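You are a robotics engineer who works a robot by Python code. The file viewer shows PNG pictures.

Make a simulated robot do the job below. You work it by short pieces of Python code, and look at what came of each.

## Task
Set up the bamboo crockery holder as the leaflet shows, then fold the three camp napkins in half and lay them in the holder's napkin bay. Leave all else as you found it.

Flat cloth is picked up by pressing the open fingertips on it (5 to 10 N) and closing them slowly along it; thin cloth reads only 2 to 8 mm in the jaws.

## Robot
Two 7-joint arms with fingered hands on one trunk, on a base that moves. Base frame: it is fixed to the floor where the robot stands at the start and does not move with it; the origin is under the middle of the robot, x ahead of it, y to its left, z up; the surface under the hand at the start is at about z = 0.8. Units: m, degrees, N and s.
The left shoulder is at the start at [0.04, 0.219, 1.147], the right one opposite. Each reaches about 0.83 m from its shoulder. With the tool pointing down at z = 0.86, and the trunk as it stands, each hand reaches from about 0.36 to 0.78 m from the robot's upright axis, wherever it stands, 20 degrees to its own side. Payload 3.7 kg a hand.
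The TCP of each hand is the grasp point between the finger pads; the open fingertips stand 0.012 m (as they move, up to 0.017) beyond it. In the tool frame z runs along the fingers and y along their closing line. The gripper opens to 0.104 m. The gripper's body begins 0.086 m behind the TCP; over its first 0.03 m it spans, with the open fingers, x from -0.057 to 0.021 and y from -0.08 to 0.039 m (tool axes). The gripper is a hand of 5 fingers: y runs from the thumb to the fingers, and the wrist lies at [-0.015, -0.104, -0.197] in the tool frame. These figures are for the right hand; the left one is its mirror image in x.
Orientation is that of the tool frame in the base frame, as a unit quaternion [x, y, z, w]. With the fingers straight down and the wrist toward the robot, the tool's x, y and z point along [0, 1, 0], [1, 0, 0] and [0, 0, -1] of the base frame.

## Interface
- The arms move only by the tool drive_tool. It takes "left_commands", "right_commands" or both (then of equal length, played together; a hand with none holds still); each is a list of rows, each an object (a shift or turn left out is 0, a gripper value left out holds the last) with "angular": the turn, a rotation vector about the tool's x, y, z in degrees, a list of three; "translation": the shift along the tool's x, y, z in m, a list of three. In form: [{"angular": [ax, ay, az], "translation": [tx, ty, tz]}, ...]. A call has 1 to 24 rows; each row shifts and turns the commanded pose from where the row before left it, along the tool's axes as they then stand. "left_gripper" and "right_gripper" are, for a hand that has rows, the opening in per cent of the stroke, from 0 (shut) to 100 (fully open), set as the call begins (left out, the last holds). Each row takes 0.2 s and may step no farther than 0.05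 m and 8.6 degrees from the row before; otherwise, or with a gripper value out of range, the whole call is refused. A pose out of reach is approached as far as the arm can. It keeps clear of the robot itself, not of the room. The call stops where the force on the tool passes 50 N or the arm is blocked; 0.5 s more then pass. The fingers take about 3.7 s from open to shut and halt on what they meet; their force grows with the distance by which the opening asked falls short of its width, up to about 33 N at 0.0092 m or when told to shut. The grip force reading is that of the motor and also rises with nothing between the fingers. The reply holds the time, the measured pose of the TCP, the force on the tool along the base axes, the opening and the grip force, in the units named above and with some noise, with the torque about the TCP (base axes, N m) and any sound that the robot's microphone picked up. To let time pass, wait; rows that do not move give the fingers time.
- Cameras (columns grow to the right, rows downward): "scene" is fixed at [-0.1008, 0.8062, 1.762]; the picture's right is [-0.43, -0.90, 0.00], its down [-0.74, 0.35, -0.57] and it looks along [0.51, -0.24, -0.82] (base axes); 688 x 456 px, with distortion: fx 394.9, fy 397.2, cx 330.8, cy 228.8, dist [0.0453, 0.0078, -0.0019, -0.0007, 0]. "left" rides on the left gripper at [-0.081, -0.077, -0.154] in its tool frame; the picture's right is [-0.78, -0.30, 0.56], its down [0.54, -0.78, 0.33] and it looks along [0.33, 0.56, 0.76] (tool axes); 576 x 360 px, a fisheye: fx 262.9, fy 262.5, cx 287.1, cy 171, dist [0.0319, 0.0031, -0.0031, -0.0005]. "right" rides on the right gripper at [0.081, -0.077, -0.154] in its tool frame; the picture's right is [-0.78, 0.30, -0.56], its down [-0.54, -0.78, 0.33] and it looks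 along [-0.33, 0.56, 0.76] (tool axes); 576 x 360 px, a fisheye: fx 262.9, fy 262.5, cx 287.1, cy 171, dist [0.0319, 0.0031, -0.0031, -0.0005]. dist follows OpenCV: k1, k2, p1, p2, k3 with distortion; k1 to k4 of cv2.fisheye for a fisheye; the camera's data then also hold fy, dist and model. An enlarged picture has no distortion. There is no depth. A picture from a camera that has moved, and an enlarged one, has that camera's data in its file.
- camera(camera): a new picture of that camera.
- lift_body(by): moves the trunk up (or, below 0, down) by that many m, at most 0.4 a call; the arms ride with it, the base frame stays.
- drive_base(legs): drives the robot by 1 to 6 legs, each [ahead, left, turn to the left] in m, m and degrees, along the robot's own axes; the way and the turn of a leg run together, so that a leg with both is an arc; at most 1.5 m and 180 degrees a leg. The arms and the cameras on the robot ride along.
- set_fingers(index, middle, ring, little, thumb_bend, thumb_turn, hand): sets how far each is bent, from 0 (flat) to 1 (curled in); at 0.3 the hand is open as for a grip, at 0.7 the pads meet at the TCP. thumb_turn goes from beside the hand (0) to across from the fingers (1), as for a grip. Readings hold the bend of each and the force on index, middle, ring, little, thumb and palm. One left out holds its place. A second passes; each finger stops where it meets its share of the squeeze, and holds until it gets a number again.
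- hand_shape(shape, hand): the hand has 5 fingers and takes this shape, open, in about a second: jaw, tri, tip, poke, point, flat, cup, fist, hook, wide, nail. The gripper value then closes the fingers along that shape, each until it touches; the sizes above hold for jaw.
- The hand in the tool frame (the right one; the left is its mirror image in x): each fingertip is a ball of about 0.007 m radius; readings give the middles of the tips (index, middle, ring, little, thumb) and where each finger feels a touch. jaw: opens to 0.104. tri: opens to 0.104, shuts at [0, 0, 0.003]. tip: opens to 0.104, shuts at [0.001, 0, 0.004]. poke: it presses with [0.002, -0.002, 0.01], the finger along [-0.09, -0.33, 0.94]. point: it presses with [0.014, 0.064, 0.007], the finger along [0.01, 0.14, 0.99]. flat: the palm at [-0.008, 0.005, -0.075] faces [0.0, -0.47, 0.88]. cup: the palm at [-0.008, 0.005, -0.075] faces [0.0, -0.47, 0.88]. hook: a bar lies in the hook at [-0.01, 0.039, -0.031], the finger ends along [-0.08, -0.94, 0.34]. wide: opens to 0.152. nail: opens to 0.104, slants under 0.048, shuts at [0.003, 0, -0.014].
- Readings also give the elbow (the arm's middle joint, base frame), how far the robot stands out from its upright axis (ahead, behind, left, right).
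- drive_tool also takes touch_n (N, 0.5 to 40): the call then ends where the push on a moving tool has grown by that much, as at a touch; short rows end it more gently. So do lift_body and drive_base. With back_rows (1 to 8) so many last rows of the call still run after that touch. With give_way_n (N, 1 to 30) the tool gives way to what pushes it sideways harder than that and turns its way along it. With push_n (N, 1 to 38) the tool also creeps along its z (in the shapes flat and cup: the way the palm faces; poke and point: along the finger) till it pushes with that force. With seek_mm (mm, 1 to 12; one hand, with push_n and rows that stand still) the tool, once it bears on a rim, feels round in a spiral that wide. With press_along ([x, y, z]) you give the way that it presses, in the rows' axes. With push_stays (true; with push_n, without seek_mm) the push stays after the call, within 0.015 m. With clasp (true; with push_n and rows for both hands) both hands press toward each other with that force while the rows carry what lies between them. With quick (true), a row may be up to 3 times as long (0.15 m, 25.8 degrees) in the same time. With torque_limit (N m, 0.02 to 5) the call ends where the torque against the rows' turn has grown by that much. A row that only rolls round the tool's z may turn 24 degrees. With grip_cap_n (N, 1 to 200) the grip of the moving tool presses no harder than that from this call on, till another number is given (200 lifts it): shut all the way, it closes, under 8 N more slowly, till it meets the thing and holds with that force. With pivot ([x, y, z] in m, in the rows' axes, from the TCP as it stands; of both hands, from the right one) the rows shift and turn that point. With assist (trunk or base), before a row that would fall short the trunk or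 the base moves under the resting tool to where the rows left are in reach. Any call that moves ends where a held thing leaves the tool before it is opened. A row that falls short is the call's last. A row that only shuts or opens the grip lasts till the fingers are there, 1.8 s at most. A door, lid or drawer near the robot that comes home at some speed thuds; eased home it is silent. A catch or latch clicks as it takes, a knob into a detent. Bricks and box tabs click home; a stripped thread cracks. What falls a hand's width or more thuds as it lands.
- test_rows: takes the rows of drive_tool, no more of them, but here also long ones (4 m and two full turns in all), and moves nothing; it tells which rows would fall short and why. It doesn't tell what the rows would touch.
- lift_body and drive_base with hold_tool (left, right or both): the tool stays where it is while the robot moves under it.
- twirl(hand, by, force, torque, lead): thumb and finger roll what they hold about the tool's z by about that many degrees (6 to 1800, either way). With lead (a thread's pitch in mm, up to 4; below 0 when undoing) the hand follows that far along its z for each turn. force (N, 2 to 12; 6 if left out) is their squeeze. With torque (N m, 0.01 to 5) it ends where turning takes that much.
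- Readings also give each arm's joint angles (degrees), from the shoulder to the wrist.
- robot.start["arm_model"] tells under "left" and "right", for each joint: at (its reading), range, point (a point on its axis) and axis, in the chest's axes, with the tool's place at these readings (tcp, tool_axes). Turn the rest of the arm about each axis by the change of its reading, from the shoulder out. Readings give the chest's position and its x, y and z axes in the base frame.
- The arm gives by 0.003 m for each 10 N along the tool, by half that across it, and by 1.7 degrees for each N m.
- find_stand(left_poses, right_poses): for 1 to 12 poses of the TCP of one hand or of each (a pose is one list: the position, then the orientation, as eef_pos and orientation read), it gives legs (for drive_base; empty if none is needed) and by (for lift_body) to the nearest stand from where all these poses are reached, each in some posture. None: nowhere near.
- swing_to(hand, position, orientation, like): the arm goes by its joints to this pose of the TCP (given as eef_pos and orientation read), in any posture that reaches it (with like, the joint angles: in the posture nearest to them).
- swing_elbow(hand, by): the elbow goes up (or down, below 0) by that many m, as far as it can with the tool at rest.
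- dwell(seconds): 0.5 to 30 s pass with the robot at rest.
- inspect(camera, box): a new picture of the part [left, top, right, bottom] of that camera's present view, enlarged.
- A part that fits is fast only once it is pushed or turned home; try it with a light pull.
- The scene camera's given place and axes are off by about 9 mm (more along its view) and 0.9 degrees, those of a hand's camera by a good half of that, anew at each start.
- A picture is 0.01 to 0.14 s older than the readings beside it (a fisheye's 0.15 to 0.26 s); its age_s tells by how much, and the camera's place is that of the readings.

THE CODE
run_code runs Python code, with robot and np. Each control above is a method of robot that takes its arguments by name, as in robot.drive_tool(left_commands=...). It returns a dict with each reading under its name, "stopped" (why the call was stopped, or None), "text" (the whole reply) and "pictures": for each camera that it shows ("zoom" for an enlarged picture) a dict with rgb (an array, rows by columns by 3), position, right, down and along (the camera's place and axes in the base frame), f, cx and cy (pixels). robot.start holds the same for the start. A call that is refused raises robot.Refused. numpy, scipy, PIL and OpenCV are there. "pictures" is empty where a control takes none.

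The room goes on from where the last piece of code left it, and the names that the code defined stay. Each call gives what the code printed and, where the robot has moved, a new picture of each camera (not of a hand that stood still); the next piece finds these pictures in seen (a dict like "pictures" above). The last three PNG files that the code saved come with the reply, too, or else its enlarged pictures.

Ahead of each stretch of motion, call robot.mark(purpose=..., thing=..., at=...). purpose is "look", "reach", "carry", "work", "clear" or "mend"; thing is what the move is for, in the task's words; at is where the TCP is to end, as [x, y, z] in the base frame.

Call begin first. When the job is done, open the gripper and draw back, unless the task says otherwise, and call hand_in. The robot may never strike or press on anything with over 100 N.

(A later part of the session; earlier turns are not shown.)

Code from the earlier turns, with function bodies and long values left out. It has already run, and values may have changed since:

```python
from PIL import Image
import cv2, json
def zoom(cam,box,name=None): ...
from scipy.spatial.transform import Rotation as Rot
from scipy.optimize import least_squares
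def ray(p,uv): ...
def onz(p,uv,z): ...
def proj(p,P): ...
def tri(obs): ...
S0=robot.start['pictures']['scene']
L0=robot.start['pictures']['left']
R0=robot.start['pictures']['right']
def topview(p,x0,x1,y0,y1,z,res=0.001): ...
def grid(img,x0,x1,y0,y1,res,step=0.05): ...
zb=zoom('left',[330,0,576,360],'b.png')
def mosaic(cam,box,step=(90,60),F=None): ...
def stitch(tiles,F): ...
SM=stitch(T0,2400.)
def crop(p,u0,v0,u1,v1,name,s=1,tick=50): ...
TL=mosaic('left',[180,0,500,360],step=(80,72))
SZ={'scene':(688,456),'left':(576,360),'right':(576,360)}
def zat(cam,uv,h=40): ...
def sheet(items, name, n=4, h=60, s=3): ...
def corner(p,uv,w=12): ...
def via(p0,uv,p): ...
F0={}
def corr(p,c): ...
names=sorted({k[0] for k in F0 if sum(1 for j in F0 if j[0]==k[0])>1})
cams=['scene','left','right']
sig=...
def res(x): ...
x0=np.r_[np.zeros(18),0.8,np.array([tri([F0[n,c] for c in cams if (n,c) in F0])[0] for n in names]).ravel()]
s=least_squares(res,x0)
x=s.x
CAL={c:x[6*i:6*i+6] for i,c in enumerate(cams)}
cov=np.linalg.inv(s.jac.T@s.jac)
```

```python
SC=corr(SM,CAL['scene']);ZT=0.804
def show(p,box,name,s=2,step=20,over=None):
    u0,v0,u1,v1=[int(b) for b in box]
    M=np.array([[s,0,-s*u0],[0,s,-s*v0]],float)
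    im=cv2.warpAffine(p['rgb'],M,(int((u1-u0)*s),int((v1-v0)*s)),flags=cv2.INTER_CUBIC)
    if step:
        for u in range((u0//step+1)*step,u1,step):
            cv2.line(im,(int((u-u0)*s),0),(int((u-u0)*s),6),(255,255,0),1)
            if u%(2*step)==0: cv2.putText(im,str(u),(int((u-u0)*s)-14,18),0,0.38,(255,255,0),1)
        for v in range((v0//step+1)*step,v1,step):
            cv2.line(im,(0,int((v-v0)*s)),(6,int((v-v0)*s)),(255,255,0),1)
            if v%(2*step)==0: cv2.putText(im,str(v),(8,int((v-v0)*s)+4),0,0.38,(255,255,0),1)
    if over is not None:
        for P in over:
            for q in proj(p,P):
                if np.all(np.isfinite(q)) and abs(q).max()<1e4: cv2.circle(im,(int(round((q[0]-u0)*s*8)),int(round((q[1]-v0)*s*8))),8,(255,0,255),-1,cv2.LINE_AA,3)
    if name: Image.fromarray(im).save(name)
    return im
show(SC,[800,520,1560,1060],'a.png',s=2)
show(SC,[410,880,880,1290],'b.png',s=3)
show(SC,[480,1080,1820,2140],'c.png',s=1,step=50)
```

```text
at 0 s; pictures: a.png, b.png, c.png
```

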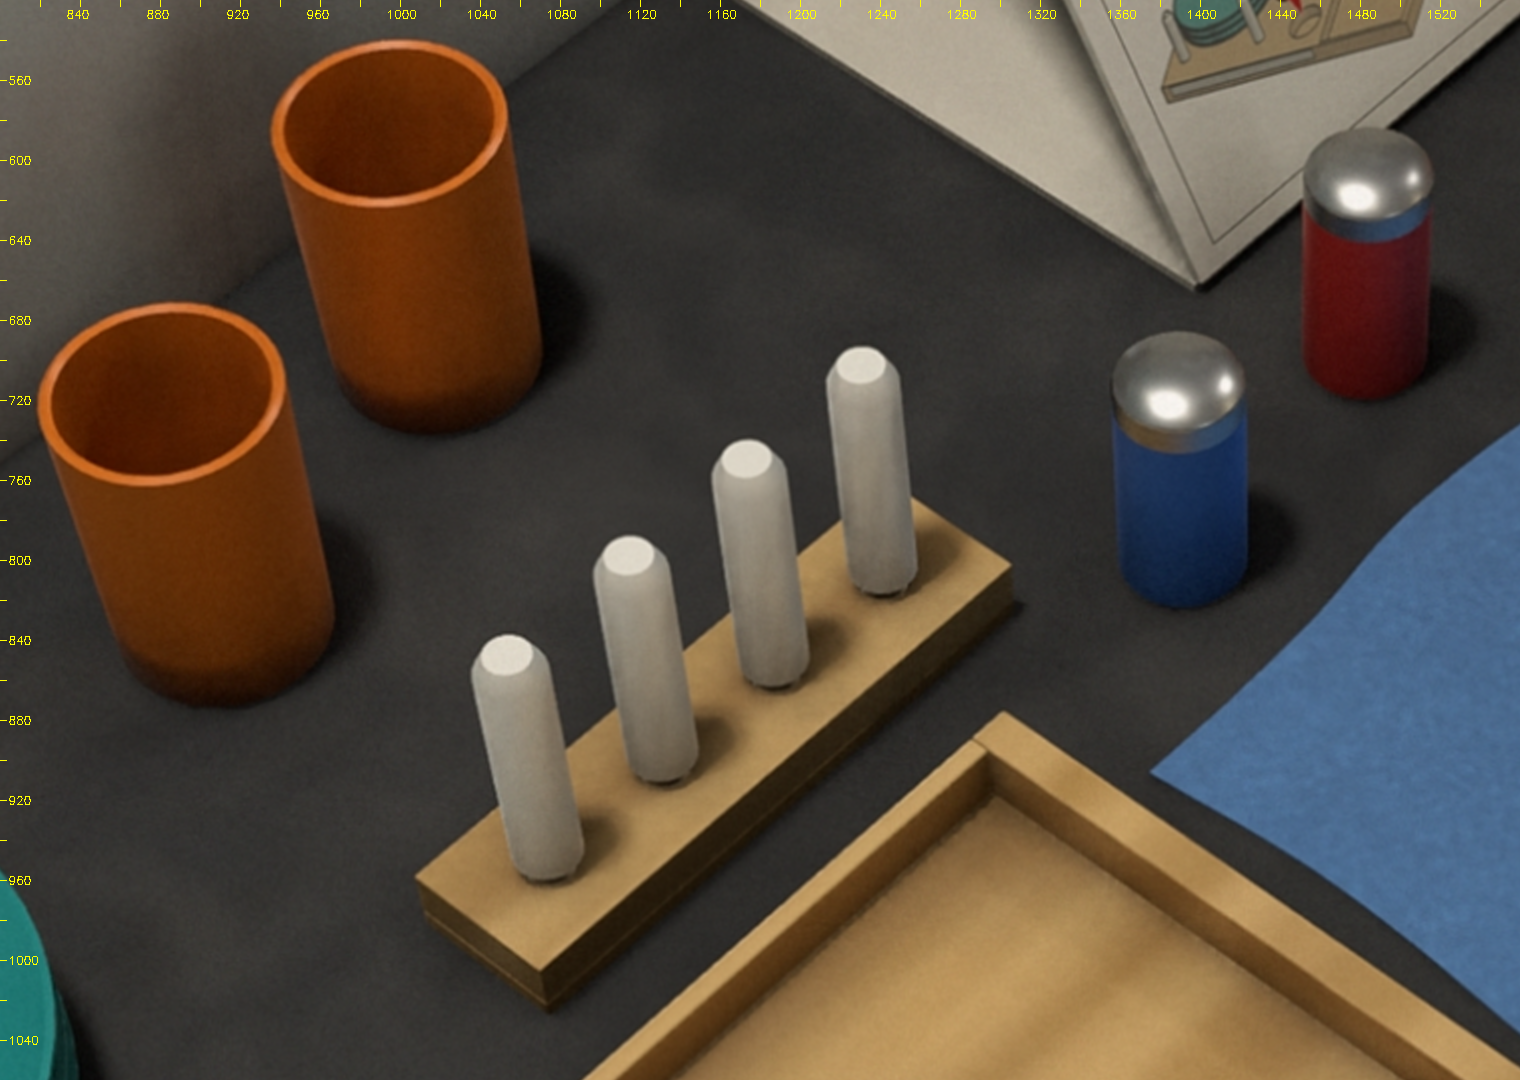

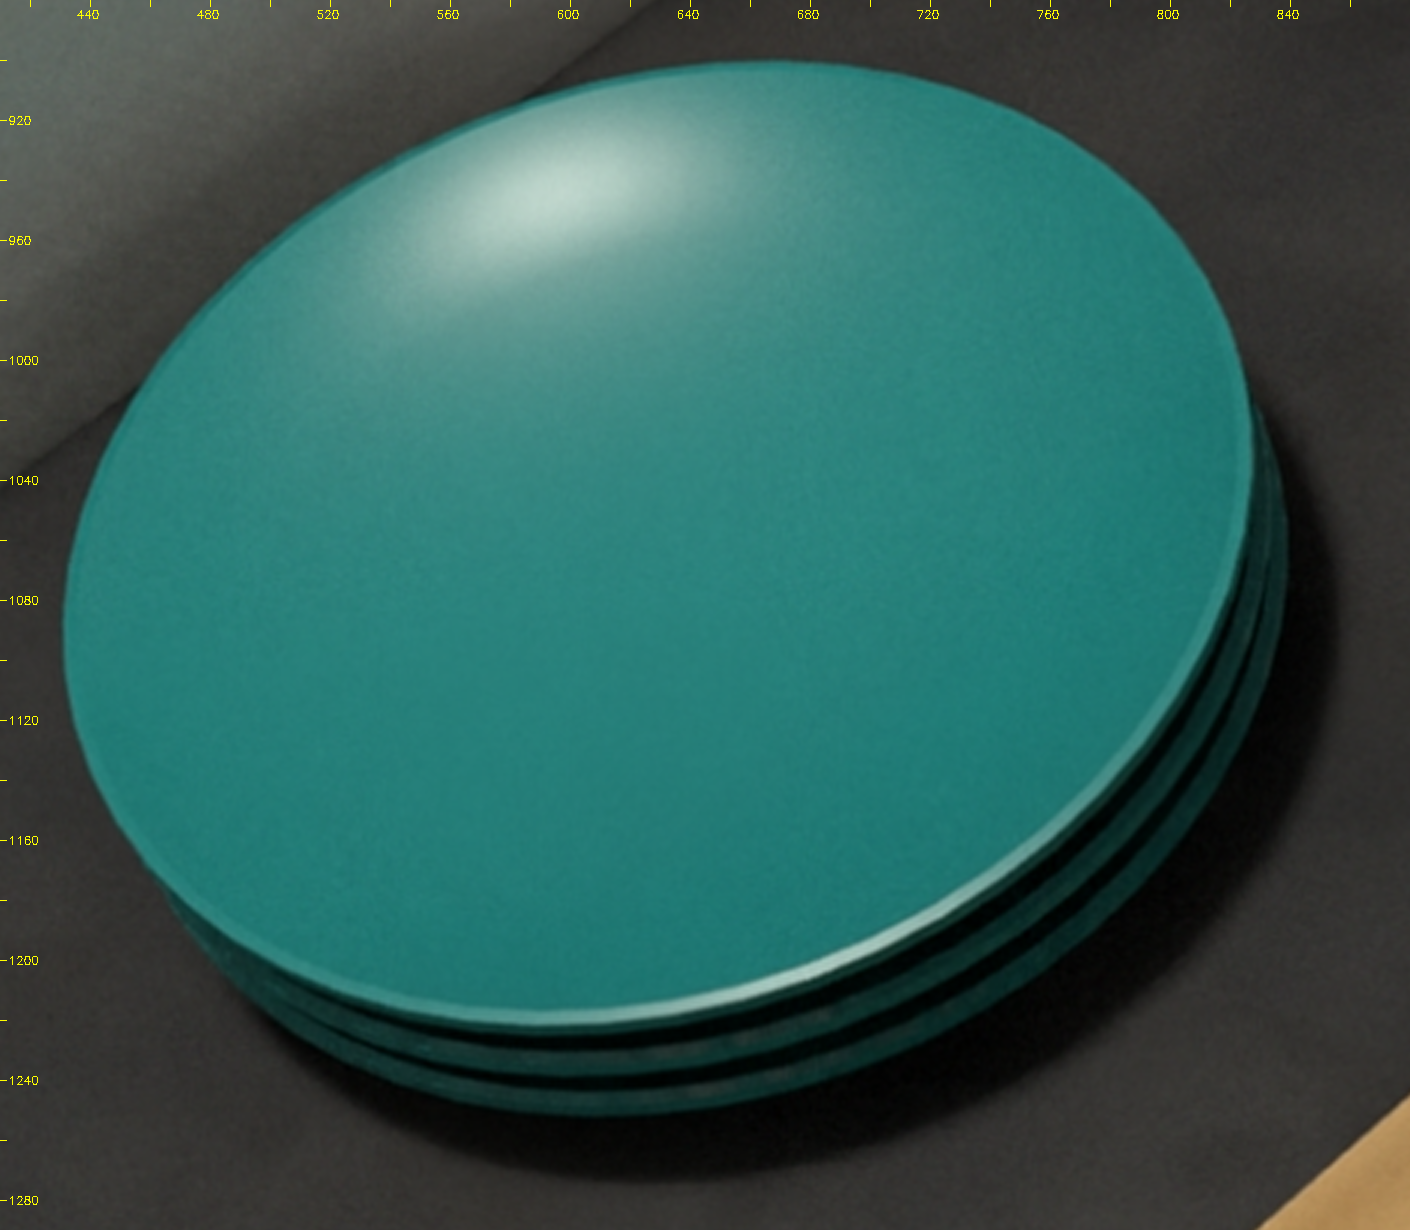

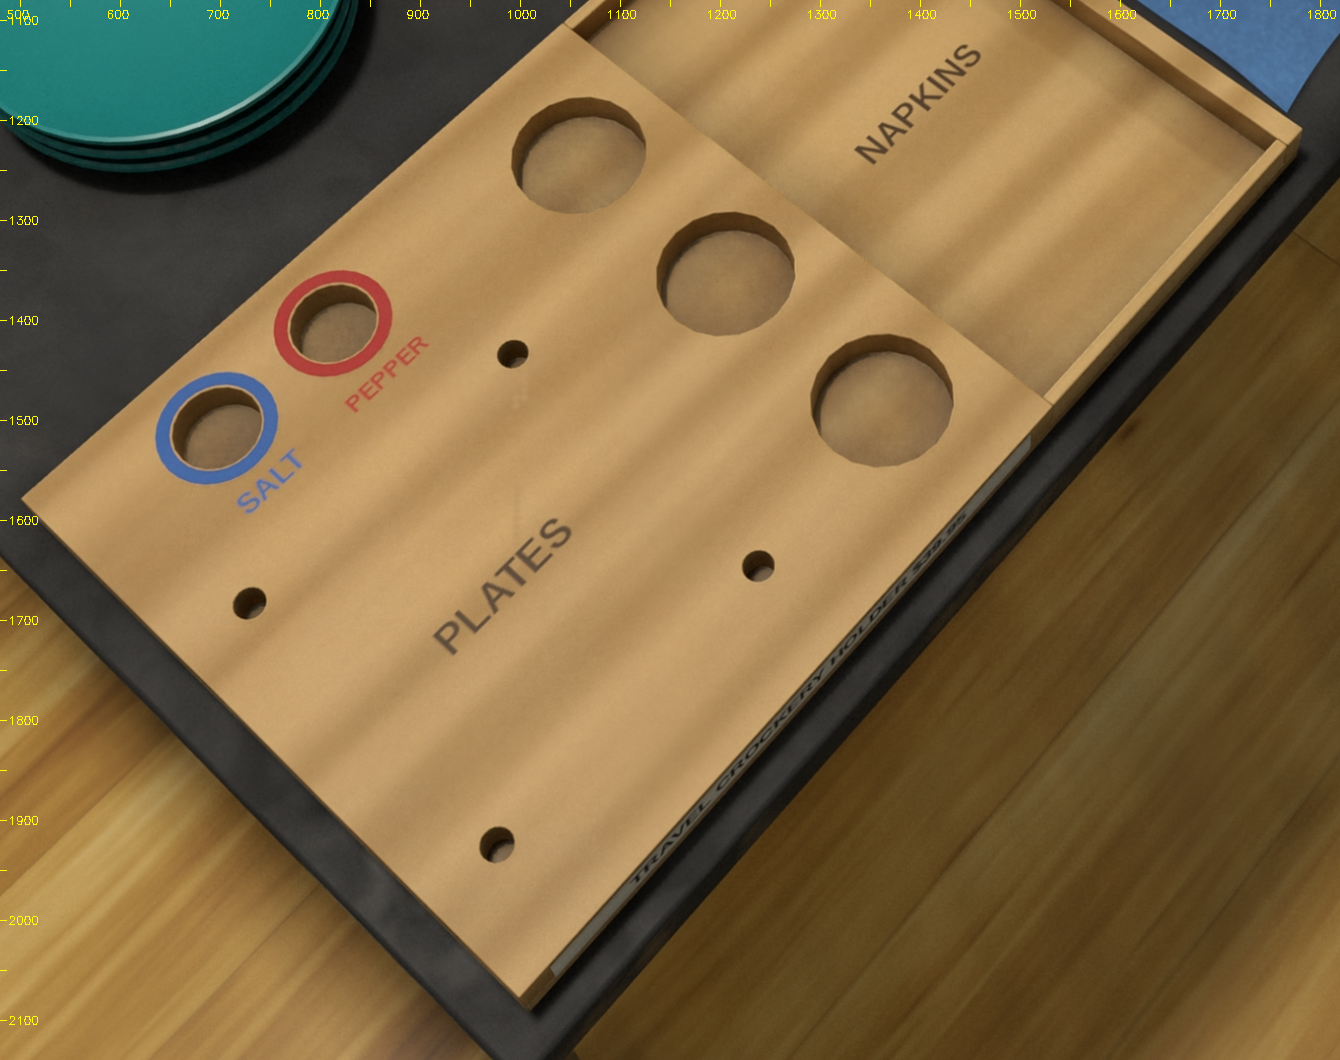

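```python
def A_(uv): return np.array(uv,float)/2+[800,520]
def B_(uv): return np.array(uv,float)/3+[410,880]
def C_(uv): return np.array(uv,float)+[480,1080]
def height(p,top,bot,z0):
    B=onz(p,bot,z0)[0]
    f=lambda h:(proj(p,B+[0,0,h[0]])[0]-top)
    s=least_squares(f,[0.02]);return B,s.x[0],s.fun
print('board NL',height(SC,C_([523,997]),C_([531,1012]),ZT))
print('board NR',height(SC,C_([1302,129]),C_([1297,157]),ZT))
print('rack',height(SC,A_([541,970]),A_([550,1012]),ZT))
print('bay depth (from top 0.826)',height(SC,A_([992,797]),A_([988,752]),0.826))
ZB=0.827
cs=onz(SC,[C_([21,498]),C_([523,997]),C_([1302,129]),A_([1003,711])],ZB)
d=(cs[0]-cs[3])+(cs[1]-cs[2]);e=(cs[0]-cs[1])+(cs[3]-cs[2])
print(np.degrees(np.arctan2(-d[0],d[1])),np.degrees(np.arctan2(e[1],e[0])))
TH=np.arctan2(-d[0],d[1]);RT=Rot.from_euler('z',TH).as_matrix()
def toT(P): return np.array(P)@RT
def toW(P): return np.array(P,float)@RT.T
print('board',toT(cs))
def circ(P):
    P=np.array(P)[:,:2];s=np.linalg.lstsq(np.c_[2*P,np.ones(len(P))],(P**2).sum(1),rcond=None)[0]
    return s[:2],np.sqrt(s[2]+s[0]**2+s[1]**2)
def blob(p,uv,r,z,thr=None):
    # dark blob outline
    u,v=[int(a) for a in uv];g=p['rgb'][v-r:v+r,u-r:u+r].astype(float).mean(2)
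    bg=np.median(np.r_[g[0],g[-1],g[:,0],g[:,-1]])
    m=(g<bg*0.72).astype(np.uint8)
    c=max(cv2.findContours(m,0,1)[0],key=cv2.contourArea);c=cv2.convexHull(c)[:,0,:]+[u-r,v-r]
    return circ(toT(onz(p,c,z)))
for uv in [(249,603),(512,354),(758,566),(497,845)]: print('hole',blob(SC,C_(uv),30,ZB))
print('wells')
for pts in [[(511,160),(585,97),(647,148),(572,214),(540,112),(625,192)],[(656,278),(730,211),(795,268),(720,336),(685,226),(770,316)],[(810,402),(885,333),(954,397),(880,467),(835,350),(930,447)],[(288,330),(338,284),(378,318),(328,364)],[(171,435),(222,386),(263,421),(212,471)]]:
    print(circ(toT(onz(SC,C_(pts),ZB))))
print('bay',toT(onz(SC,[A_([988,752]),C_([570,27]),C_([1043,398]),C_([1277,139])],ZB)))
for zz in [0.835,0.84,0.845]:
    print('plate',zz,circ(toT(onz(SC,B_([(63,620),(150,365),(400,158),(770,60),(1100,158),(1253,440),(1160,730),(900,945),(580,1026),(300,975),(140,845)]),zz))))
print('pegs tops')
for t,bm in [((507,655),(546,848)),((629,555),(662,750)),((746,458),(773,655)),((861,365),(882,565))]:
    B,h,f=height(SC,A_(t),A_(bm),ZT+0.021);print(toT(B),h,f)
print('rack',toT(onz(SC,A_([(415,877),(541,970),(1012,565),(913,497)]),ZT+0.019)))
def cylfit(p,rim,bot):
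    def f(x):
        a,b,r,h=x;P=toT(onz(p,rim,ZT+h));Q=toT(onz(p,bot,ZT+0.002))
        return np.r_[np.hypot(P[:,0]-a,P[:,1]-b)-r,np.hypot(Q[:,0]-a,Q[:,1]-b)-r+0.001]
    c=toT(onz(p,bot,ZT)).mean(0);s=least_squares(f,[c[0]+.02,c[1],.028,.09]);return s.x,np.abs(s.fun).max()
print('cup1',cylfit(SC,A_([(38,405),(175,302),(288,385),(150,487),(85,332),(250,453)]),A_([(135,672),(215,708),(290,683),(333,625)])))
print('cup2',cylfit(SC,A_([(272,132),(398,39),(508,115),(380,207),(315,68),(470,177)]),A_([(350,402),(430,435),(500,413),(541,362)])))
print('salt',cylfit(SC,A_([(1112,388),(1246,385),(1178,436)]),A_([(1122,575),(1182,608),(1240,580)])))
print('pepper',cylfit(SC,A_([(1304,180),(1434,178),(1368,224)]),A_([(1308,370),(1366,400),(1424,368)])))
print('cup3',cylfit(SC,2*np.array([(843,191),(870,173),(898,190),(870,208)]),2*np.array([(842,255),(865,266),(887,255)])))
for n,P in zip(names,x[19:].reshape(-1,3)): print(n,toT(P))
print('pink_fr',toT(onz(SC,F0['pink_fr','scene'][1],ZT)))
print('table',toT(onz(SC,2*np.array([(60,631),(505,1082),(1000,530),(1240,250),(915,2)]),ZT)))
print('leaflet',toT(onz(SC,2*np.array([(699,331),(921,146),(575,254)]),ZT)))
```

```text
board NL (array([0.1222, 0.8745, 0.804 ]), np.float64(0.024826160825759256), array([-1.9688,  1.4483]))
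board NR (array([0.3251, 0.4363, 0.804 ]), np.float64(0.025174342143228626), array([1.5977, 0.3817]))
rack (array([0.5693, 0.6901, 0.804 ]), np.float64(0.017740155268672772), array([-0.0987,  0.0216]))
bay depth (from top 0.826) (array([0.583 , 0.5683, 0.826 ]), np.float64(-0.018371600285706464), array([-0.2082,  0.0166]))
24.83120252910473 25.07942294503361
board [[0.774  0.7429 0.827 ]
 [0.4785 0.7414 0.827 ]
 [0.4795 0.2585 0.827 ]
 [0.773  0.2596 0.827 ]]
hole (array([0.6691, 0.7106]), np.float64(0.006586043299632002))
hole (array([0.6688, 0.5672]), np.float64(0.006543312782605613))
hole (array([0.5256, 0.5669]), np.float64(0.006526000047803679))
hole (array([0.5256, 0.7105]), np.float64(0.006587986863786457))
wells
(array([0.7172, 0.4808]), np.float64(0.029900809798439888))
(array([0.6268, 0.4804]), np.float64(0.029879756009189646))
(array([0.536 , 0.4802]), np.float64(0.03020380565179193))
(array([0.7371, 0.6076]), np.float64(0.018921966528139083))
(array([0.7372, 0.6708]), np.float64(0.018922725459214244))
bay [[0.7671 0.2714 0.827 ]
 [0.7691 0.4361 0.827 ]
 [0.4847 0.4357 0.827 ]
 [0.4849 0.2701 0.827 ]]
plate 0.835 (array([0.9332, 0.5457]), np.float64(0.09046758299564513))
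plate 0.84 (array([0.9295, 0.5469]), np.float64(0.08998140041974931))
plate 0.845 (array([0.9258, 0.5481]), np.float64(0.08949521784384518))
pegs tops
[0.8296 0.3623 0.825 ] 0.07453422541602507 [-0.7279  0.1528]
[0.8296 0.3225 0.825 ] 0.0744461612874699 [-0.2095  0.0359]
[0.8297 0.283  0.825 ] 0.07438924092847926 [ 0.0545 -0.0074]
[0.8292 0.2439 0.825 ] 0.07475110354057625 [ 0.0996 -0.0104]
rack [[0.8487 0.3883 0.823 ]
 [0.8057 0.3877 0.823 ]
 [0.8054 0.2212 0.823 ]
 [0.84   0.2211 0.823 ]]
cup1 (array([0.9563, 0.3558, 0.0296, 0.0871]), np.float64(0.0009682578065698536))
cup2 (array([0.981 , 0.2574, 0.0292, 0.0877]), np.float64(0.0006713596380640147))
salt (array([0.783 , 0.1813, 0.0169, 0.0698]), np.float64(0.0004705922828744961))
pepper (array([0.7933, 0.096 , 0.0169, 0.0697]), np.float64(0.0004143233608451284))
cup3 (array([ 0.787 , -0.1129,  0.0291,  0.0858]), np.float64(0.0014430716318430022))
beige_fl [ 0.7435 -0.0308  0.806 ]
beige_fr [ 0.7387 -0.2753  0.8061]
beige_nl [ 0.4955 -0.0252  0.8065]
beige_nr [ 0.4917 -0.2692  0.8065]
blue_fl [0.7436 0.239  0.8069]
blue_fr [ 0.7392 -0.0061  0.8061]
blue_nl [0.4952 0.2451 0.8066]
blue_nr [ 0.4914 -0.0001  0.8074]
leaf2 [1.0306 0.1088 0.8071]
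pink_fl [ 0.7441 -0.3013  0.8074]
pink_nl [ 0.4957 -0.2936  0.8066]
pink_fr [[ 0.7397 -0.5457  0.804 ]]
table [[ 1.0414  0.762   0.804 ]
 [ 0.4605  0.7596  0.804 ]
 [ 0.4547  0.1099  0.804 ]
 [ 0.4598 -0.3958  0.804 ]
 [ 1.0248 -0.5478  0.804 ]]
leaflet [[ 0.8458  0.1046  0.804 ]
 [ 0.8426 -0.3054  0.804 ]
 [ 1.0309  0.1078  0.804 ]]
at 0 s; pictures: none, as the robot has not moved
```

```python
LC=corr(L0,CAL['left']);RC=corr(R0,CAL['right']);SC0=corr(S0,CAL['scene'])
b=(-0.6,1.0,-0.7,1.2)
def tv(p,z,res=0.003):
    x0,x1,y0,y1=b
    im=topview(p,*b,z,res)
    return grid(im,*b,res,0.2)
Image.fromarray(np.hstack([tv(SC0,0.0),tv(LC,0.0)])).save('a.png')
Image.fromarray(np.hstack([tv(RC,0.0),tv(corr(zb,CAL['left']),0.0)])).save('b.png')
print('leg foot',toT(onz(SC0,[[266,421]],0.0)))
zoom('scene',[225,370,305,440],'c.png')
for z in [0.05,0.1,0.15,0.2,0.25]:
    P=onz(SC,2*np.array([(1030,930),(1045,1010),(1100,1110),(1042,870),(1090,790),(1130,757)]),z);print(z,circ(P),np.hypot(P[:,0],P[:,1]))
```

```text
leg foot [[0.6012 0.7403 0.    ]]
0.05 (array([-0.0388, -0.0754]), np.float64(0.3335790973578909)) [0.2525 0.253  0.269  0.2531 0.2791 0.306 ]
0.1 (array([-0.0408, -0.0497]), np.float64(0.32385595294024133)) [0.2634 0.2683 0.2843 0.2578 0.2701 0.2895]
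0.15 (array([-0.0427, -0.0241]), np.float64(0.3141328085225918)) [0.2751 0.2838 0.2997 0.264  0.2634 0.2749]
0.2 (array([-0.0447,  0.0015]), np.float64(0.3044096641049425)) [0.2876 0.2994 0.3151 0.2718 0.259  0.2624]
0.25 (array([-0.0467,  0.0272]), np.float64(0.2946865196872928)) [0.3007 0.3152 0.3306 0.2809 0.2571 0.2525]
at 0 s; pictures: a.png, b.png, c.png
```

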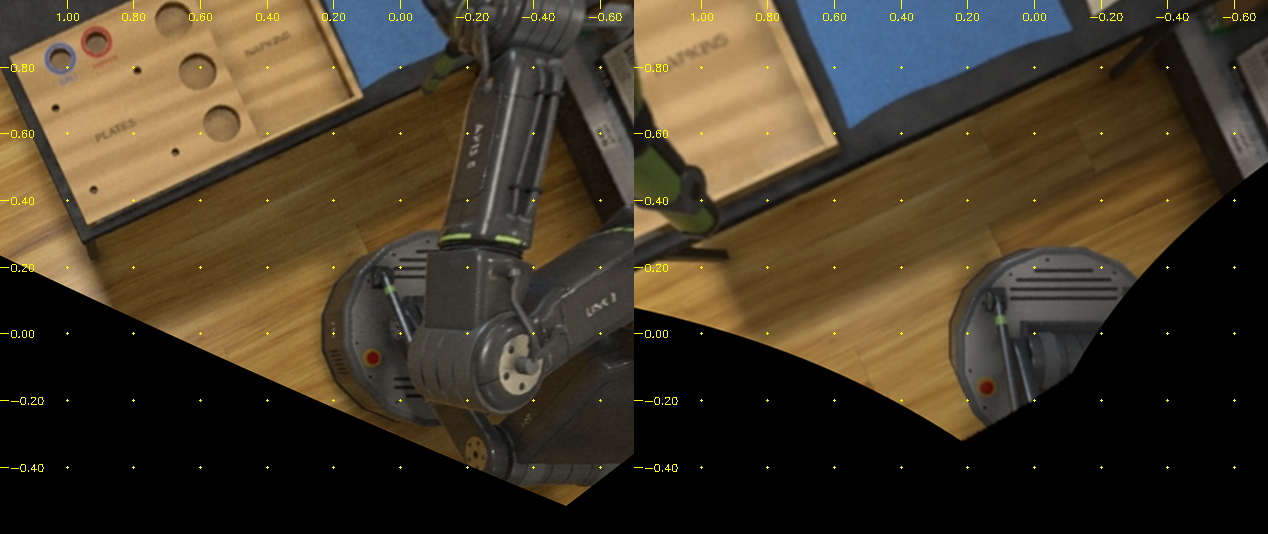

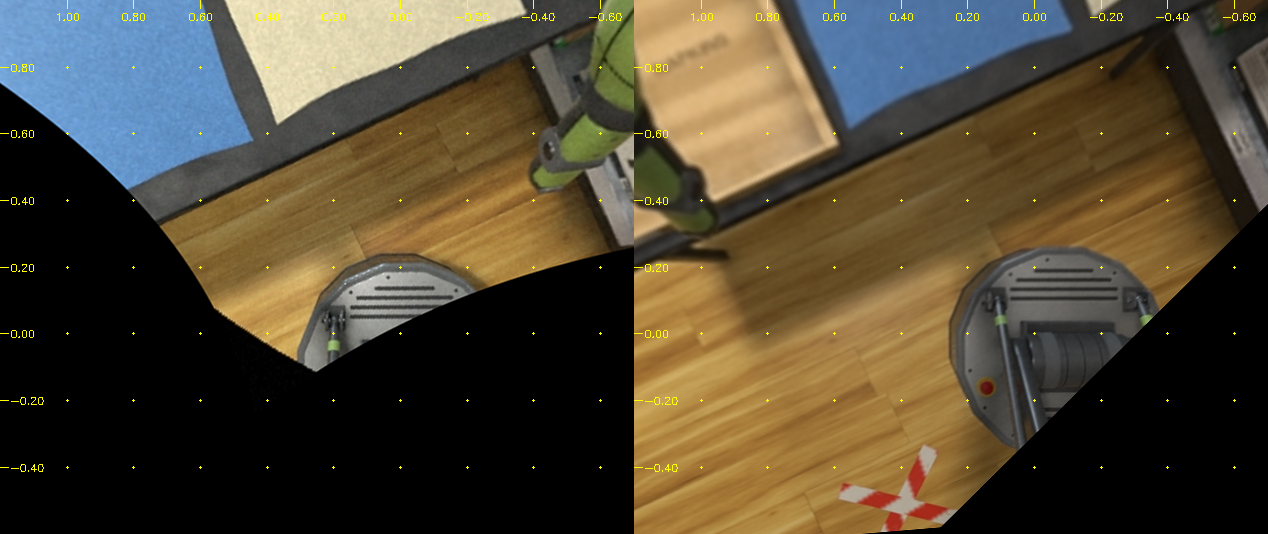

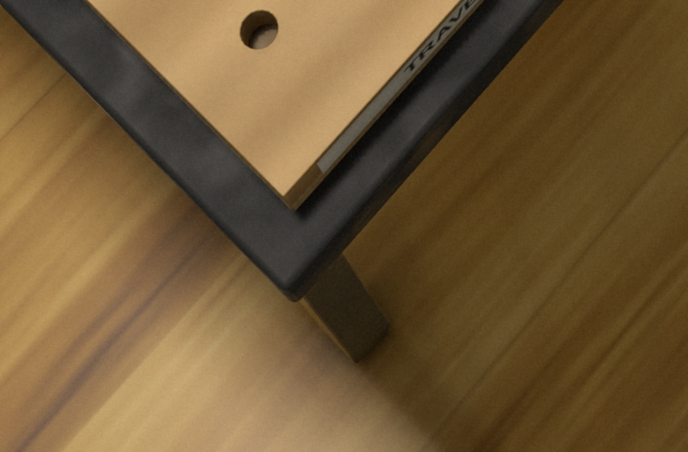

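```python
AM=robot.start['arm_model']
def fk(h,q):
    m=AM[h];R=np.eye(3);t=np.zeros(3);pts=[];ax=[]
    for i in range(7):
        a=np.array(m['axis'][i]);a=a/np.linalg.norm(a);p=np.array(m['point'][i])
        pts.append(R@p+t);ax.append(R@a)
        Ri=Rot.from_rotvec(a*np.radians(q[i]-m['at'][i])).as_matrix()
        t=R@(p-Ri@p)+t;R=R@Ri
    return R@np.array(m['tcp'])+t,R@np.array(m['tool_axes']).T,np.array(pts),np.array(ax)
def ik(h,P,R,q0,w=0.002,it=80):
    q=np.array(q0,float);rg=np.array(AM[h]['range']);lo=rg[:,0]+3;hi=rg[:,1]-3
    for i in range(it):
        p,r,pts,ax=fk(h,q)
        e=np.r_[P-p,0.3*Rot.from_matrix(R@r.T).as_rotvec()]
        if np.linalg.norm(e)<2e-4: break
        J=np.vstack([np.cross(ax,p-pts).T,0.3*ax.T])
        free=np.ones(7)
        for k in range(2):
            Jf=J*free;dq=Jf.T@np.linalg.solve(Jf@Jf.T+w*0.2*np.eye(6),e)
            blocked=((q<=lo)&(dq<0))|((q>=hi)&(dq>0))
            if not blocked.any(): break
            free[blocked]=0
        dq=np.degrees(dq);dq*=min(1,15/max(1e-9,abs(dq).max()))
        q=np.clip(q+dq,lo,hi)
    return q,np.linalg.norm(e)
def ori(yaw=0,pitch=0,roll=0):
    # table frame; yaw to the left, pitch: fingers forward, roll: fingers to the left
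    R0_=np.array([[0,1,0],[1,0,0],[0,0,-1.]]).T
    return Rot.from_euler('ZYX',[yaw,-pitch,roll],degrees=True).as_matrix()@R0_
def chk(h,stand,P,R,q0=None,cz=1.146):
    Rz=Rot.from_euler('z',stand[2],degrees=True).as_matrix()
    Pc=Rz.T@(np.array(P)-[stand[0],stand[1],cz]);q0=AM[h]['at'] if q0 is None else q0
    q,e=ik(h,Pc,Rz.T@R,q0);p,r,pts,ax=fk(h,q)
    return q,e,Rz@pts[3]+[stand[0],stand[1],cz]
st=(0.22,0.59,0)
tests=[('peg r','right',[.83,.244,.885],ori()),('peg l','right',[.83,.362,.885],ori()),
('hole nl','right',[.5256,.7105,.89],ori()),('hole nl','right',[.5256,.7105,.89],ori(30)),('hole nl','right',[.5256,.7105,.89],ori(60)),('hole nr','right',[.5256,.567,.89],ori(30)),('hole fl','right',[.669,.7105,.89],ori(30)),('hole fr','right',[.669,.567,.89],ori(30)),
('plate','right',[.93,.457,.815],ori(0,0,20)),('plate','left',[.93,.637,.815],ori(0,0,-20)),
('plate up','right',[.93,.457,.92],ori(0,0,20)),('plate up','left',[.93,.637,.92],ori(0,0,-20)),
('pl dest','right',[.597,.549,.84],ori(0,0,20)),('pl dest','left',[.597,.729,.84],ori(0,0,-20)),
('pl dest up','right',[.597,.549,.92],ori(0,0,20)),('pl dest up','left',[.597,.729,.92],ori(0,0,-20)),
('cup1','right',[.956,.356,.87],ori(0,15)),('cup2','right',[.981,.257,.87],ori(0,20)),('well1','right',[.717,.48,.88],ori(0,20)),('well3','right',[.536,.48,.88],ori(0,0)),('well3','right',[.536,.48,.88],ori(0,20)),
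('salt','right',[.783,.181,.86],ori(-10)),('pep','right',[.793,.096,.86],ori(-20)),('saltw','right',[.737,.671,.87],ori(20))]
for n,h,P,R in tests:
    q,e,el=chk(h,st,P,R);print(n,h,q.round(0),round(e,4),el.round(2))
```

```text
peg r right [  77.   55.  -82.   81. -116.   53. -148.] 0.0001 [0.45 0.12 1.1 ]
peg l right [  78.   44.  -84.   87. -126.   62. -130.] 0.0 [0.5  0.16 1.1 ]
hole nl right [  78.   -9.  -95.  113. -135.  111.  -65.] 0.0 [0.56 0.44 1.08]
hole nl right [  79.    1.  -95.  121. -139.   91.  -91.] 0.0 [0.57 0.38 1.08]
hole nl right [  78.   10.  -92.  120. -132.   69. -125.] 0.0 [0.57 0.33 1.08]
hole nr right [  77.   30.  -94.  141. -141.   86.  -99.] 0.0072 [0.54 0.23 1.08]
hole fl right [  79.    7.  -90.   98. -134.   73. -114.] 0.0001 [0.57 0.35 1.09]
hole fr right [  78.   33.  -88.  116. -132.   69. -121.] 0.0 [0.53 0.21 1.09]
plate right [  71.   18.  -77.   41. -104.   39. -153.] 0.0001 [0.55 0.29 1.05]
plate left [ 65.   5. -54.  36.  50. -46.  30.] 0.0001 [0.55 0.82 1.02]
plate up right [  78.   23.  -73.   51. -108.   51. -147.] 0.0 [0.55 0.26 1.09]
plate up left [ 71.   9. -50.  47.  48. -60.  35.] 0.0 [0.56 0.84 1.06]
pl dest right [  63.   41.  -91.  133. -157.   75.  -76.] 0.0001 [0.48 0.17 1.03]
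pl dest left [ 41.  62. -67. 136.  28. -62.  84.] 0.0 [0.37 1.08 1.03]
pl dest up right [  71.   41.  -82.  138. -142.   83.  -79.] 0.0 [0.5  0.18 1.07]
pl dest up left [ 45.  61. -52. 141.  45. -75.  79.] 0.0037 [0.39 1.08 1.04]
cup1 right [  77.   30.  -86.   56. -133.   38. -133.] 0.0 [0.54 0.23 1.08]
cup2 right [  77.   33.  -89.   42. -114.   22. -155.] 0.0001 [0.53 0.21 1.08]
well1 right [  99.   33. -125.  123. -161.   75.  -65.] 0.0002 [0.53 0.21 1.18]
well3 right [  79.   36.  -98.  141. -141.   99.  -76.] 0.0291 [0.52 0.2  1.09]
well3 right [  89.   14. -131.  141. -161.  112.  -43.] 0.0511 [0.57 0.31 1.13]
salt right [  74.   65.  -84.   88. -122.   51. -136.] 0.0 [0.4  0.09 1.11]
pep right [  74.   66.  -83.   76. -118.   50. -140.] 0.0 [0.4  0.09 1.11]
saltw right [  78.    9.  -90.   88. -135.   70. -115.] 0.0 [0.57 0.34 1.08]
at 0 s; pictures: none, as the robot has not moved
```

```python
from scipy.spatial.transform import Slerp
ST=dict(robot.start)
def upd(r):
    global ST
    ST={**ST,**{k:v for k,v in r.items() if k!='pictures'}};return r
def pose(h):
    return toT(ST[h+'_eef_pos']),RT.T@Rot.from_quat(ST[h+'_orientation']).as_matrix()
def ypr(R):
    e=Rot.from_matrix(R@ori().T).as_euler('ZYX',degrees=True);return np.array([e[0],-e[1],e[2]]).round(1)
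def stand():
    x,y,t=ST['robot x, y, heading'];p=toT([x,y,0]);return np.array([p[0],p[1],t-np.degrees(TH)])
def rep(r=None,hs=('left','right')):
    if r is not None: print('stopped:',r['stopped'],'t',r['time_s'],{k:v for k,v in r.items() if k not in robot.start and k not in('pictures',)})
    for h in hs:
        P,R=pose(h);print(h,'P',P,'ypr',ypr(R),'F',toT(ST[h+'_contact_force']).round(1),'T',toT(ST[h+'_ft_torque']).round(2),'gap',ST[h+'_finger_gap'],'gf',ST[h+'_finger_force'],'ff',ST[h+'_finger forces'],'q',ST[h+'_joint angles'])
def mark(purpose,thing,P): robot.mark(purpose=purpose,thing=thing,at=[float(v) for v in toW(P)])
def dense(h,wps,blend=0.04):
    W=[pose(h)]+[(np.array(p,float),r) for p,r in wps]
    Ps=np.array([w[0] for w in W]);Rs=Rot.from_matrix([w[1] for w in W])
    seg=np.array([max(np.linalg.norm(Ps[i+1]-Ps[i]),np.degrees((Rs[i].inv()*Rs[i+1]).magnitude())*0.0055,1e-5) for i in range(len(W)-1)])
    S=np.r_[0,np.cumsum(seg)];s=np.linspace(0,S[-1],600)
    P=np.c_[[np.interp(s,S,Ps[:,k]) for k in range(3)]].T
    bl=np.broadcast_to(blend,len(W)-1)
    for i in range(1,len(W)-1):
        b=min(bl[i-1],seg[i-1]*.5,seg[i]*.5)
        if b<1e-4: continue
        m=abs(s-S[i])<b;t=((s[m]-S[i]+b)/(2*b))[:,None]
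        A=Ps[i]+(Ps[i-1]-Ps[i])*b/seg[i-1];B=Ps[i]+(Ps[i+1]-Ps[i])*b/seg[i]
        P[m]=(1-t)**2*A+2*t*(1-t)*Ps[i]+t**2*B
    return s,P,Slerp(S,Rs),S[-1]
def prof(n,e0=2,e1=2):
    v=np.ones(n)
    for i in range(min(e0,n)): v[i]=min(v[i],(i+1)/(e0+1))
    for i in range(min(e1,n)): v[n-1-i]=min(v[n-1-i],(i+1)/(e1+1))
    return np.r_[0,np.cumsum(v)]/v.sum()
def torows(Ps,Rs):
    return [dict(translation=(Rs[i].T@(Ps[i+1]-Ps[i])).round(6).tolist(),angular=Rot.from_matrix(Rs[i].T@Rs[i+1]).as_rotvec(degrees=True).round(4).tolist()) for i in range(len(Ps)-1)]
def plan(paths,step=0.04,blend=0.04,e0=1,e1=2,n=None):
    D={h:dense(h,w,blend) for h,w in paths.items()};L=max(d[3] for d in D.values())
    if n is None:
        n=1
        while L*np.diff(prof(n,e0,e1)).max()>step: n+=1
    out={}
    for h,(s,P,sl,Lh) in D.items():
        u=np.clip(prof(n,e0,e1)*Lh,0,Lh)
        out[h+'_commands']=torows(np.c_[[np.interp(u,s,P[:,k]) for k in range(3)]].T,sl(u).as_matrix())
    return out
ZR=dict(translation=[0,0,0],angular=[0,0,0])
def go(paths,step=0.04,blend=0.04,e0=1,e1=2,n=None,hold=0,quiet=False,**kw):
    c=plan(paths,step,blend,e0,e1,n)
    for k in c: c[k]=c[k]+[ZR]*hold
    N=len(list(c.values())[0]);i=0
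    while i<N:
        r=upd(robot.drive_tool(**{k:v[i:i+24] for k,v in c.items()},**kw));i+=24
        if r['stopped']: break
    if not quiet: rep(r,list(paths))
    return r
def test(paths,step=0.04,blend=0.04):
    c=plan(paths,step,blend);N=len(list(c.values())[0])
    if N>24: c=plan(paths,step,blend,n=24)
    t=robot.test_rows(**c)['text'];print(N,t[:900])
for st in [(0.19,0.55,0),(0.20,0.54,0)]:
  print(st)
  for n,h,P,R in tests:
    q,e,el=chk(h,st,P,R)
    if e>0.001 or q[3]<35 or q[3]>135: print(n,h,q.round(0),round(e,4),el.round(2))
th=TH;V=np.array([[np.sin(th),-(1-np.cos(th))],[1-np.cos(th),np.sin(th)]])/th
l1=np.array([0.02,0.22]);p1=toT(np.r_[V@l1,0])
l2=np.array([0.20,0.55])-p1[:2];print(p1,l2)
mark('reach','pegs',[0.663,0.575,0.992])
r=upd(robot.drive_base(legs=[[0.02,0.22,float(np.degrees(TH))],[float(l2[0]),float(l2[1]),0]]))
rep(r);print(stand(),ST['stands out'],ST['chest position'])
```

```text
(0.19, 0.55, 0)
plate right [  74.    2.  -78.   14.  -92.   37. -169.] 0.0057 [0.54 0.34 1.06]
plate left [ 73.  -2. -47.   8.  63. -39.   5.] 0.0053 [0.54 0.74 1.07]
plate up right [  81.    9.  -70.   30. -106.   50. -156.] 0.0001 [0.54 0.3  1.1 ]
plate up left [ 76.   6. -47.  29.  54. -55.  21.] 0.0001 [0.54 0.78 1.08]
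pl dest up left [ 46.  68. -52. 135.  51. -65.  72.] 0.0 [0.33 1.06 1.06]
cup2 right [  78.   19.  -91.   23.  -99.   21. -169.] 0.0003 [0.53 0.24 1.08]
well3 right [  75.   32.  -94.  139. -143.  102.  -77.] 0.0 [0.5  0.18 1.07]
well3 right [  88.   17. -122.  141. -161.  110.  -52.] 0.0131 [0.54 0.25 1.12]
(0.2, 0.54, 0)
plate right [  73.    4.  -73.   20. -101.   38. -163.] 0.0001 [0.54 0.32 1.06]
plate left [ 69.   4. -50.  22.  59. -43.  13.] 0.0002 [0.54 0.77 1.04]
pl dest up left [ 46.  72. -53. 137.  52. -62.  72.] 0.0 [0.33 1.05 1.08]
cup2 right [  77.   24.  -87.   34. -117.   24. -153.] 0.0001 [0.53 0.21 1.08]
well3 right [  75.   29.  -95.  139. -143.  104.  -75.] 0.0 [0.52 0.18 1.07]
well3 right [  86.   15. -121.  141. -161.  112.  -52.] 0.0134 [0.55 0.25 1.11]
[0.0663 0.2089 0.    ] [0.1337 0.3411]
stopped: None t 4.5 {}
left P [0.4972 1.0027 1.0606] ypr [-0.2  0.3  0. ] F [-0.   0.2 -0.1] T [-0.04 -0.01 -0.01] gap 0.1037 gf 0.1 ff [0.0, 0.0, 0.0, 0.1, 0.0, 0.0] q [64.6, 124.3, -51.4, 127.8, 104.6, -57.7, 11.1]
right P [0.6638 0.5761 0.9923] ypr [-0.3 -0.4  0.2] F [-0.   0.1  0. ] T [-0.02 -0.01  0.  ] gap 0.1037 gf 0.0 ff [0.1, 0.1, 0.0, 0.1, 0.0, 0.0] q [88.7, 15.0, -80.3, 107.5, -125.4, 98.6, -93.5]
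[ 0.1993  0.5531 -0.3312] [0.54, 0.36, 0.56, 0.34] [-0.0509, 0.5902, 1.1463]
at 4 s; pictures: scene, right, left
```

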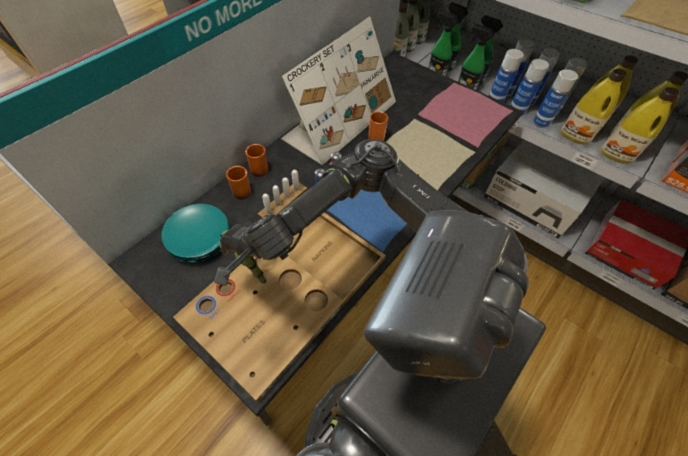

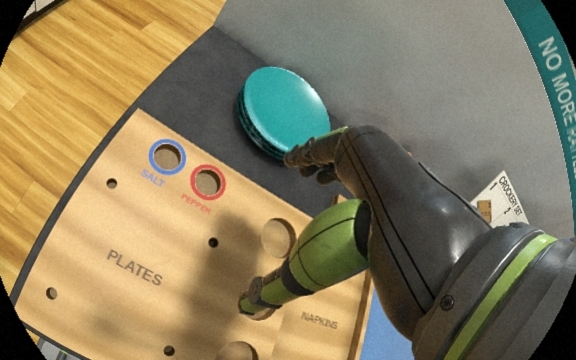

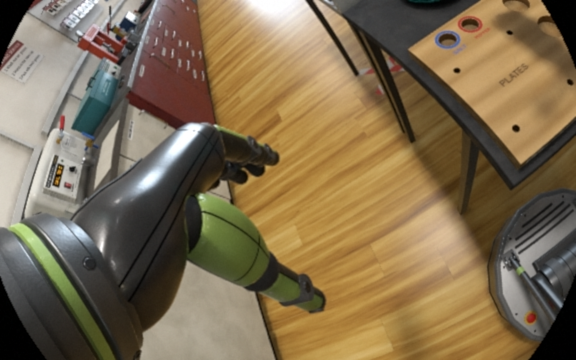

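```python
ZB=0.829
HOL={'h_fl':[0.668,0.7106],'h_fr':[0.668,0.5672],'h_nr':[0.525,0.5669],'h_nl':[0.525,0.7105]}
def look(cam,P,h=30,base=None):
    p=base if base is not None else robot.camera(camera=cam)['pictures'][cam]
    uv=proj(corr(p,CAL[cam]),toW(P))[0]
    return zat(cam,uv,h)
def holefit(p,cam,c,z,r=0.0065,thr=0.72,R=0.016):
    pc=corr(p,CAL[cam]);res=0.0001;g=np.arange(-R,R,res);Aa,Bb=np.meshgrid(g,g,indexing='ij')
    uv=proj(pc,toW(np.c_[c[0]+Aa.ravel(),c[1]+Bb.ravel(),np.full(Aa.size,z)])).astype(np.float32)
    im=cv2.remap(p['rgb'],uv[:,0].reshape(Aa.shape),uv[:,1].reshape(Aa.shape),cv2.INTER_LINEAR)
    gr=cv2.GaussianBlur(im.astype(np.float32).mean(2),(0,0),1.5);bg=np.median(gr)
    m=(gr<bg*thr).astype(np.uint8);cs=max(cv2.findContours(m,0,1)[0],key=cv2.contourArea)
    hull=cv2.convexHull(cs);mm=np.zeros_like(m);cv2.fillConvexPoly(mm,hull,1);cs=cv2.findContours(mm,0,1)[0][0][:,0,:]
    pts=np.c_[c[0]+g[cs[:,1]],c[1]+g[cs[:,0]]]
    c0,r0=circ(pts)
    s=least_squares(lambda x:np.hypot(*(pts-x[:2]).T)-x[2],np.r_[c0,r0],loss='cauchy',f_scale=0.0002)
    cv2.circle(im,(int((s.x[1]-c[1]+R)/res),int((s.x[0]-c[0]+R)/res)),int(s.x[2]/res),(255,0,255),1)
    return s.x,proj(pc,toW([s.x[0],s.x[1],z]))[0],im[::-1,::-1]
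OBS=[] # (name,cam,shot,pic,uv)
for (n,c),(p,uv) in F0.items(): OBS.append((n,c,0,p,uv))
ims=[]
for cam in ['scene','right','left']:
    row=[]
    for n,c in HOL.items():
        p=SM if cam=='scene' else look(cam,[*c,ZB],30,seen[cam])
        try:
            xx,uv,im=holefit(p,cam,c,ZB,R=0.02);print(cam,n,xx);OBS.append((n,cam,1,p,uv))
        except Exception as e: print(cam,n,'fail',e);im=np.zeros((400,400,3),np.uint8)
        row.append(cv2.resize(im,(250,250)))
    ims.append(np.hstack(row))
Image.fromarray(np.vstack(ims)).save('a.png')
ZP1=zoom('right',[225,55,345,175],'b.png')
```

```text
scene h_fl [0.6681 0.7108 0.0066]
scene h_fr [0.6679 0.5676 0.0066]
scene h_nr [0.525  0.5674 0.0065]
scene h_nl [0.525  0.7106 0.0066]
right h_fl [0.6672 0.7229 0.0066]
right h_fr [0.6675 0.5798 0.0065]
right h_nr [4.4071 0.5665 3.9021]
right h_nl [0.5238 0.7225 0.0066]
left h_fl [0.6683 0.7221 0.0066]
left h_fr [0.6692 0.5784 0.0064]
left h_nr [0.526  0.5774 0.0064]
left h_nl [0.5252 0.7211 0.0066]
at 4 s; pictures: a.png, b.png
```

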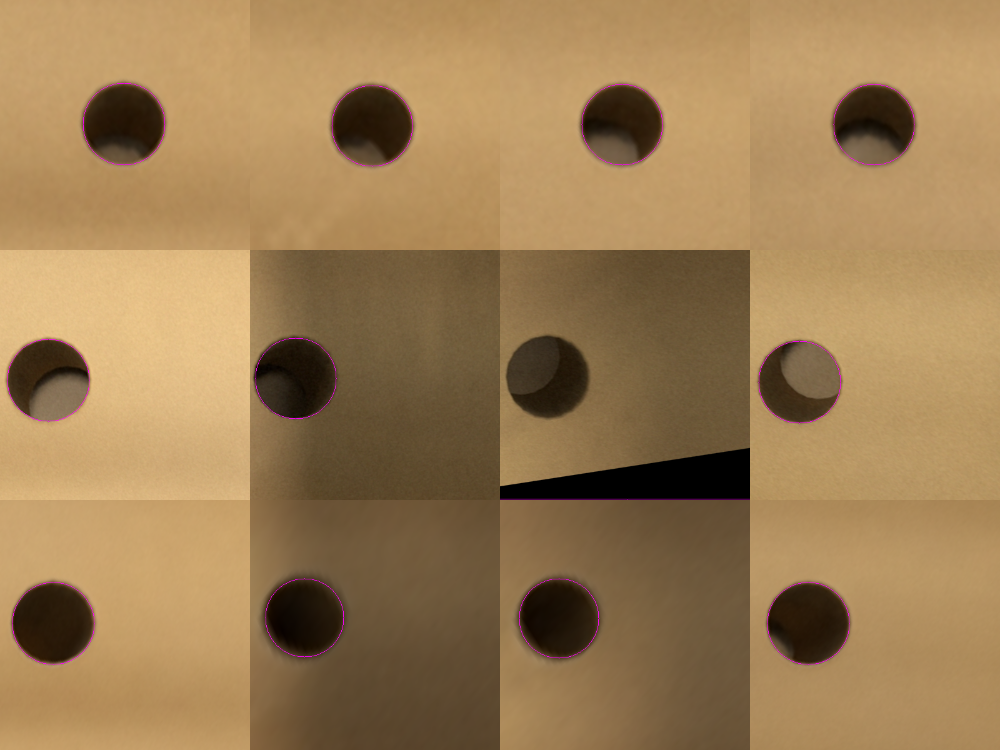

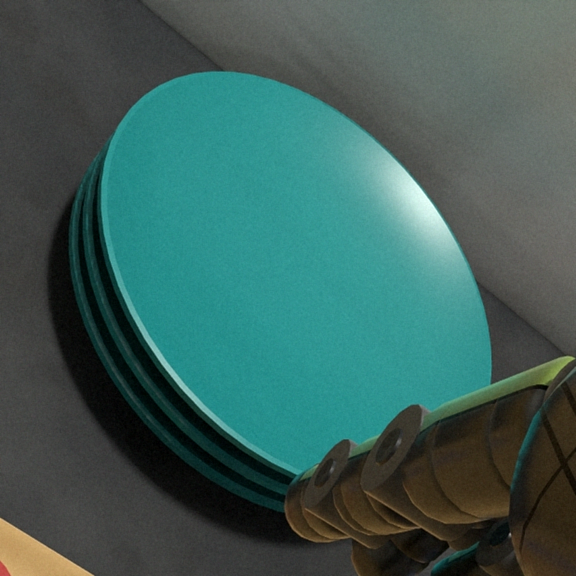

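```python
RT0=RT.copy();OFF=np.zeros(3)
def setbase(be,piv):
    # true = Rz(dyaw)(told-piv)+piv+(da,db)
    global RT,OFF
    Rz=Rot.from_euler('z',be[2]).as_matrix();RT=RT0@Rz.T;piv=np.r_[piv[:2],0]
    OFF=piv-Rz@piv+np.r_[be[:2],0]
def pT0(p,cam,cal=None):
    q=corr(p,CAL[cam] if cal is None else cal)
    for k in ['position','right','down','along']: q[k]=q[k]@RT0
    return q
def pT(p,cam):
    if cam=='scene': return pT0(p,cam)
    q=corr(p,CAL[cam])
    for k in ['position','right','down','along']: q[k]=q[k]@RT
    q['position']=q['position']+OFF
    return q
def pose(h):
    return np.array(ST[h+'_eef_pos'])@RT+OFF,RT.T@Rot.from_quat(ST[h+'_orientation']).as_matrix()
def mark(purpose,thing,P): robot.mark(purpose=purpose,thing=thing,at=[float(v) for v in (np.array(P,float)-OFF)@RT.T])
def stand():
    x,y,t=ST['robot x, y, heading'];p=np.array([x,y,0])@RT+OFF;return np.array([p[0],p[1],t-np.degrees(np.arctan2(RT[1,0],RT[0,0]))])
OBS=[o for o in OBS if not(o[0]=='h_nr' and o[1]=='right')]
SHOT={0:0,1:1};PIV={0:np.zeros(2),1:np.array([0.1993,0.5531])}
ZP={n:(0.002,0.001) for n in names};ZP.update({n:(0.025,0.0007) for n in HOL})
ZTP=[0.8,0.01]
def BA(verbose=True):
    global CAL,PT,BE,ZT,SHE
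    nm=sorted({o[0] for o in OBS if sum(1 for j in OBS if j[0]==o[0])>1});ob=[o for o in OBS if o[0] in nm]
    sts=sorted(PIV)[1:];shots=sorted({(o[1],o[2]) for o in ob if o[1]!='scene'})
    i1=19;i2=i1+3*len(sts);i3=i2+6*len(shots)
    def campic(x,o):
        q=pT0(o[3],o[1],x[6*cams.index(o[1]):][:6])
        if o[1]!='scene':
            k=SHOT[o[2]];e=x[i2+6*shots.index((o[1],o[2])):][:6];Re=Rot.from_rotvec(e[3:]).as_matrix()
            q['position']=q['position']+e[:3]
            for a in ['right','down','along']: q[a]=Re@q[a]
            if k:
                be=x[i1+3*sts.index(k):][:3];Rz=Rot.from_euler('z',be[2]).as_matrix();pv=np.r_[PIV[k],0]
                q['position']=Rz@(q['position']-pv)+pv+np.r_[be[:2],0]
                for a in ['right','down','along']: q[a]=Rz@q[a]
        return q
    def res(x):
        r=[x[6*i:6*i+6]/sig[c] for i,c in enumerate(cams)]+[[(x[18]-ZTP[0])/ZTP[1]]]
        r.append(x[i1:i2]/np.tile([.02,.02,.02],len(sts)));r.append(x[i2:i3]/np.tile([.0015]*3+[.002]*3,len(shots)))
        X=x[i3:].reshape(-1,3)
        r.append([(P[2]-x[18]-ZP[n][0])/ZP[n][1] for n,P in zip(nm,X) if n in ZP])
        for o in ob:
            q=campic(x,o);r.append((proj(q,X[nm.index(o[0])])[0]-o[4])/q['f']/0.0006)
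        return np.concatenate(r)
    x0=np.r_[np.concatenate([CAL[c] for c in cams]),ZT,np.zeros(i3-i1)]
    x0=np.r_[x0,np.array([tri([(campic(x0,o),o[4]) for o in ob if o[0]==n])[0] for n in nm]).ravel()]
    s=least_squares(res,x0,x_scale=0.003,max_nfev=15);x=s.x
    CAL={c:x[6*i:6*i+6] for i,c in enumerate(cams)};ZT=x[18];PT=dict(zip(nm,x[i3:].reshape(-1,3)))
    BE={k:x[i1+3*i:][:3] for i,k in enumerate(sts)};SHE={k:x[i2+6*i:][:6] for i,k in enumerate(shots)}
    k=max(PIV);setbase(BE[k],PIV[k])
    if verbose:
        print('cost',s.cost,len(s.fun),len(x),'ZT',ZT,'BE',BE)
        for c in cams: print(c,CAL[c][:3],np.degrees(CAL[c][3:]))
        for n in nm:
            if n not in names: print(n,PT[n])
        print({k:(v[:3]*1000).round(1).tolist() for k,v in SHE.items()})
BA()
SMT=pT(SM,'scene')
def pegs_scene():
    out=[]
    for t,bm in [((507,655),(546,848)),((629,555),(662,750)),((746,458),(773,655)),((861,365),(882,565))]:
        B,h,f=height(SMT,A_(t),A_(bm),ZT+0.0205);out.append(B+[0,0,h])
    return np.array(out)
PEG=pegs_scene();print(PEG,stand())
```

```text
cost 8.801371585379298 133 91 ZT 0.8044923818161807 BE {1: array([-0.    , -0.0094, -0.0049])}
scene [ 0.0036  0.0016 -0.0052] [-0.5689 -0.1434 -0.7616]
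left [ 0.0006  0.0011 -0.0005] [0.2588 0.7688 0.2128]
right [-0.0005 -0.0033  0.0019] [0.1669 0.2686 0.3487]
h_fl [0.6684 0.711  0.8292]
h_fr [0.6681 0.5681 0.8296]
h_nl [0.5253 0.7111 0.8297]
h_nr [0.5253 0.5678 0.8295]
{('left', 0): [0.2, -0.0, -0.1], ('left', 1): [-0.4, -0.1, 0.0], ('right', 0): [0.2, 0.1, -0.1], ('right', 1): [0.4, 0.0, 0.0]}
[[0.8301 0.3624 0.8995]
 [0.83   0.3226 0.8994]
 [0.8302 0.2831 0.8994]
 [0.8296 0.244  0.8997]] [ 0.1993  0.5437 -0.6107]
at 4 s; pictures: none, as the robot has not moved
```

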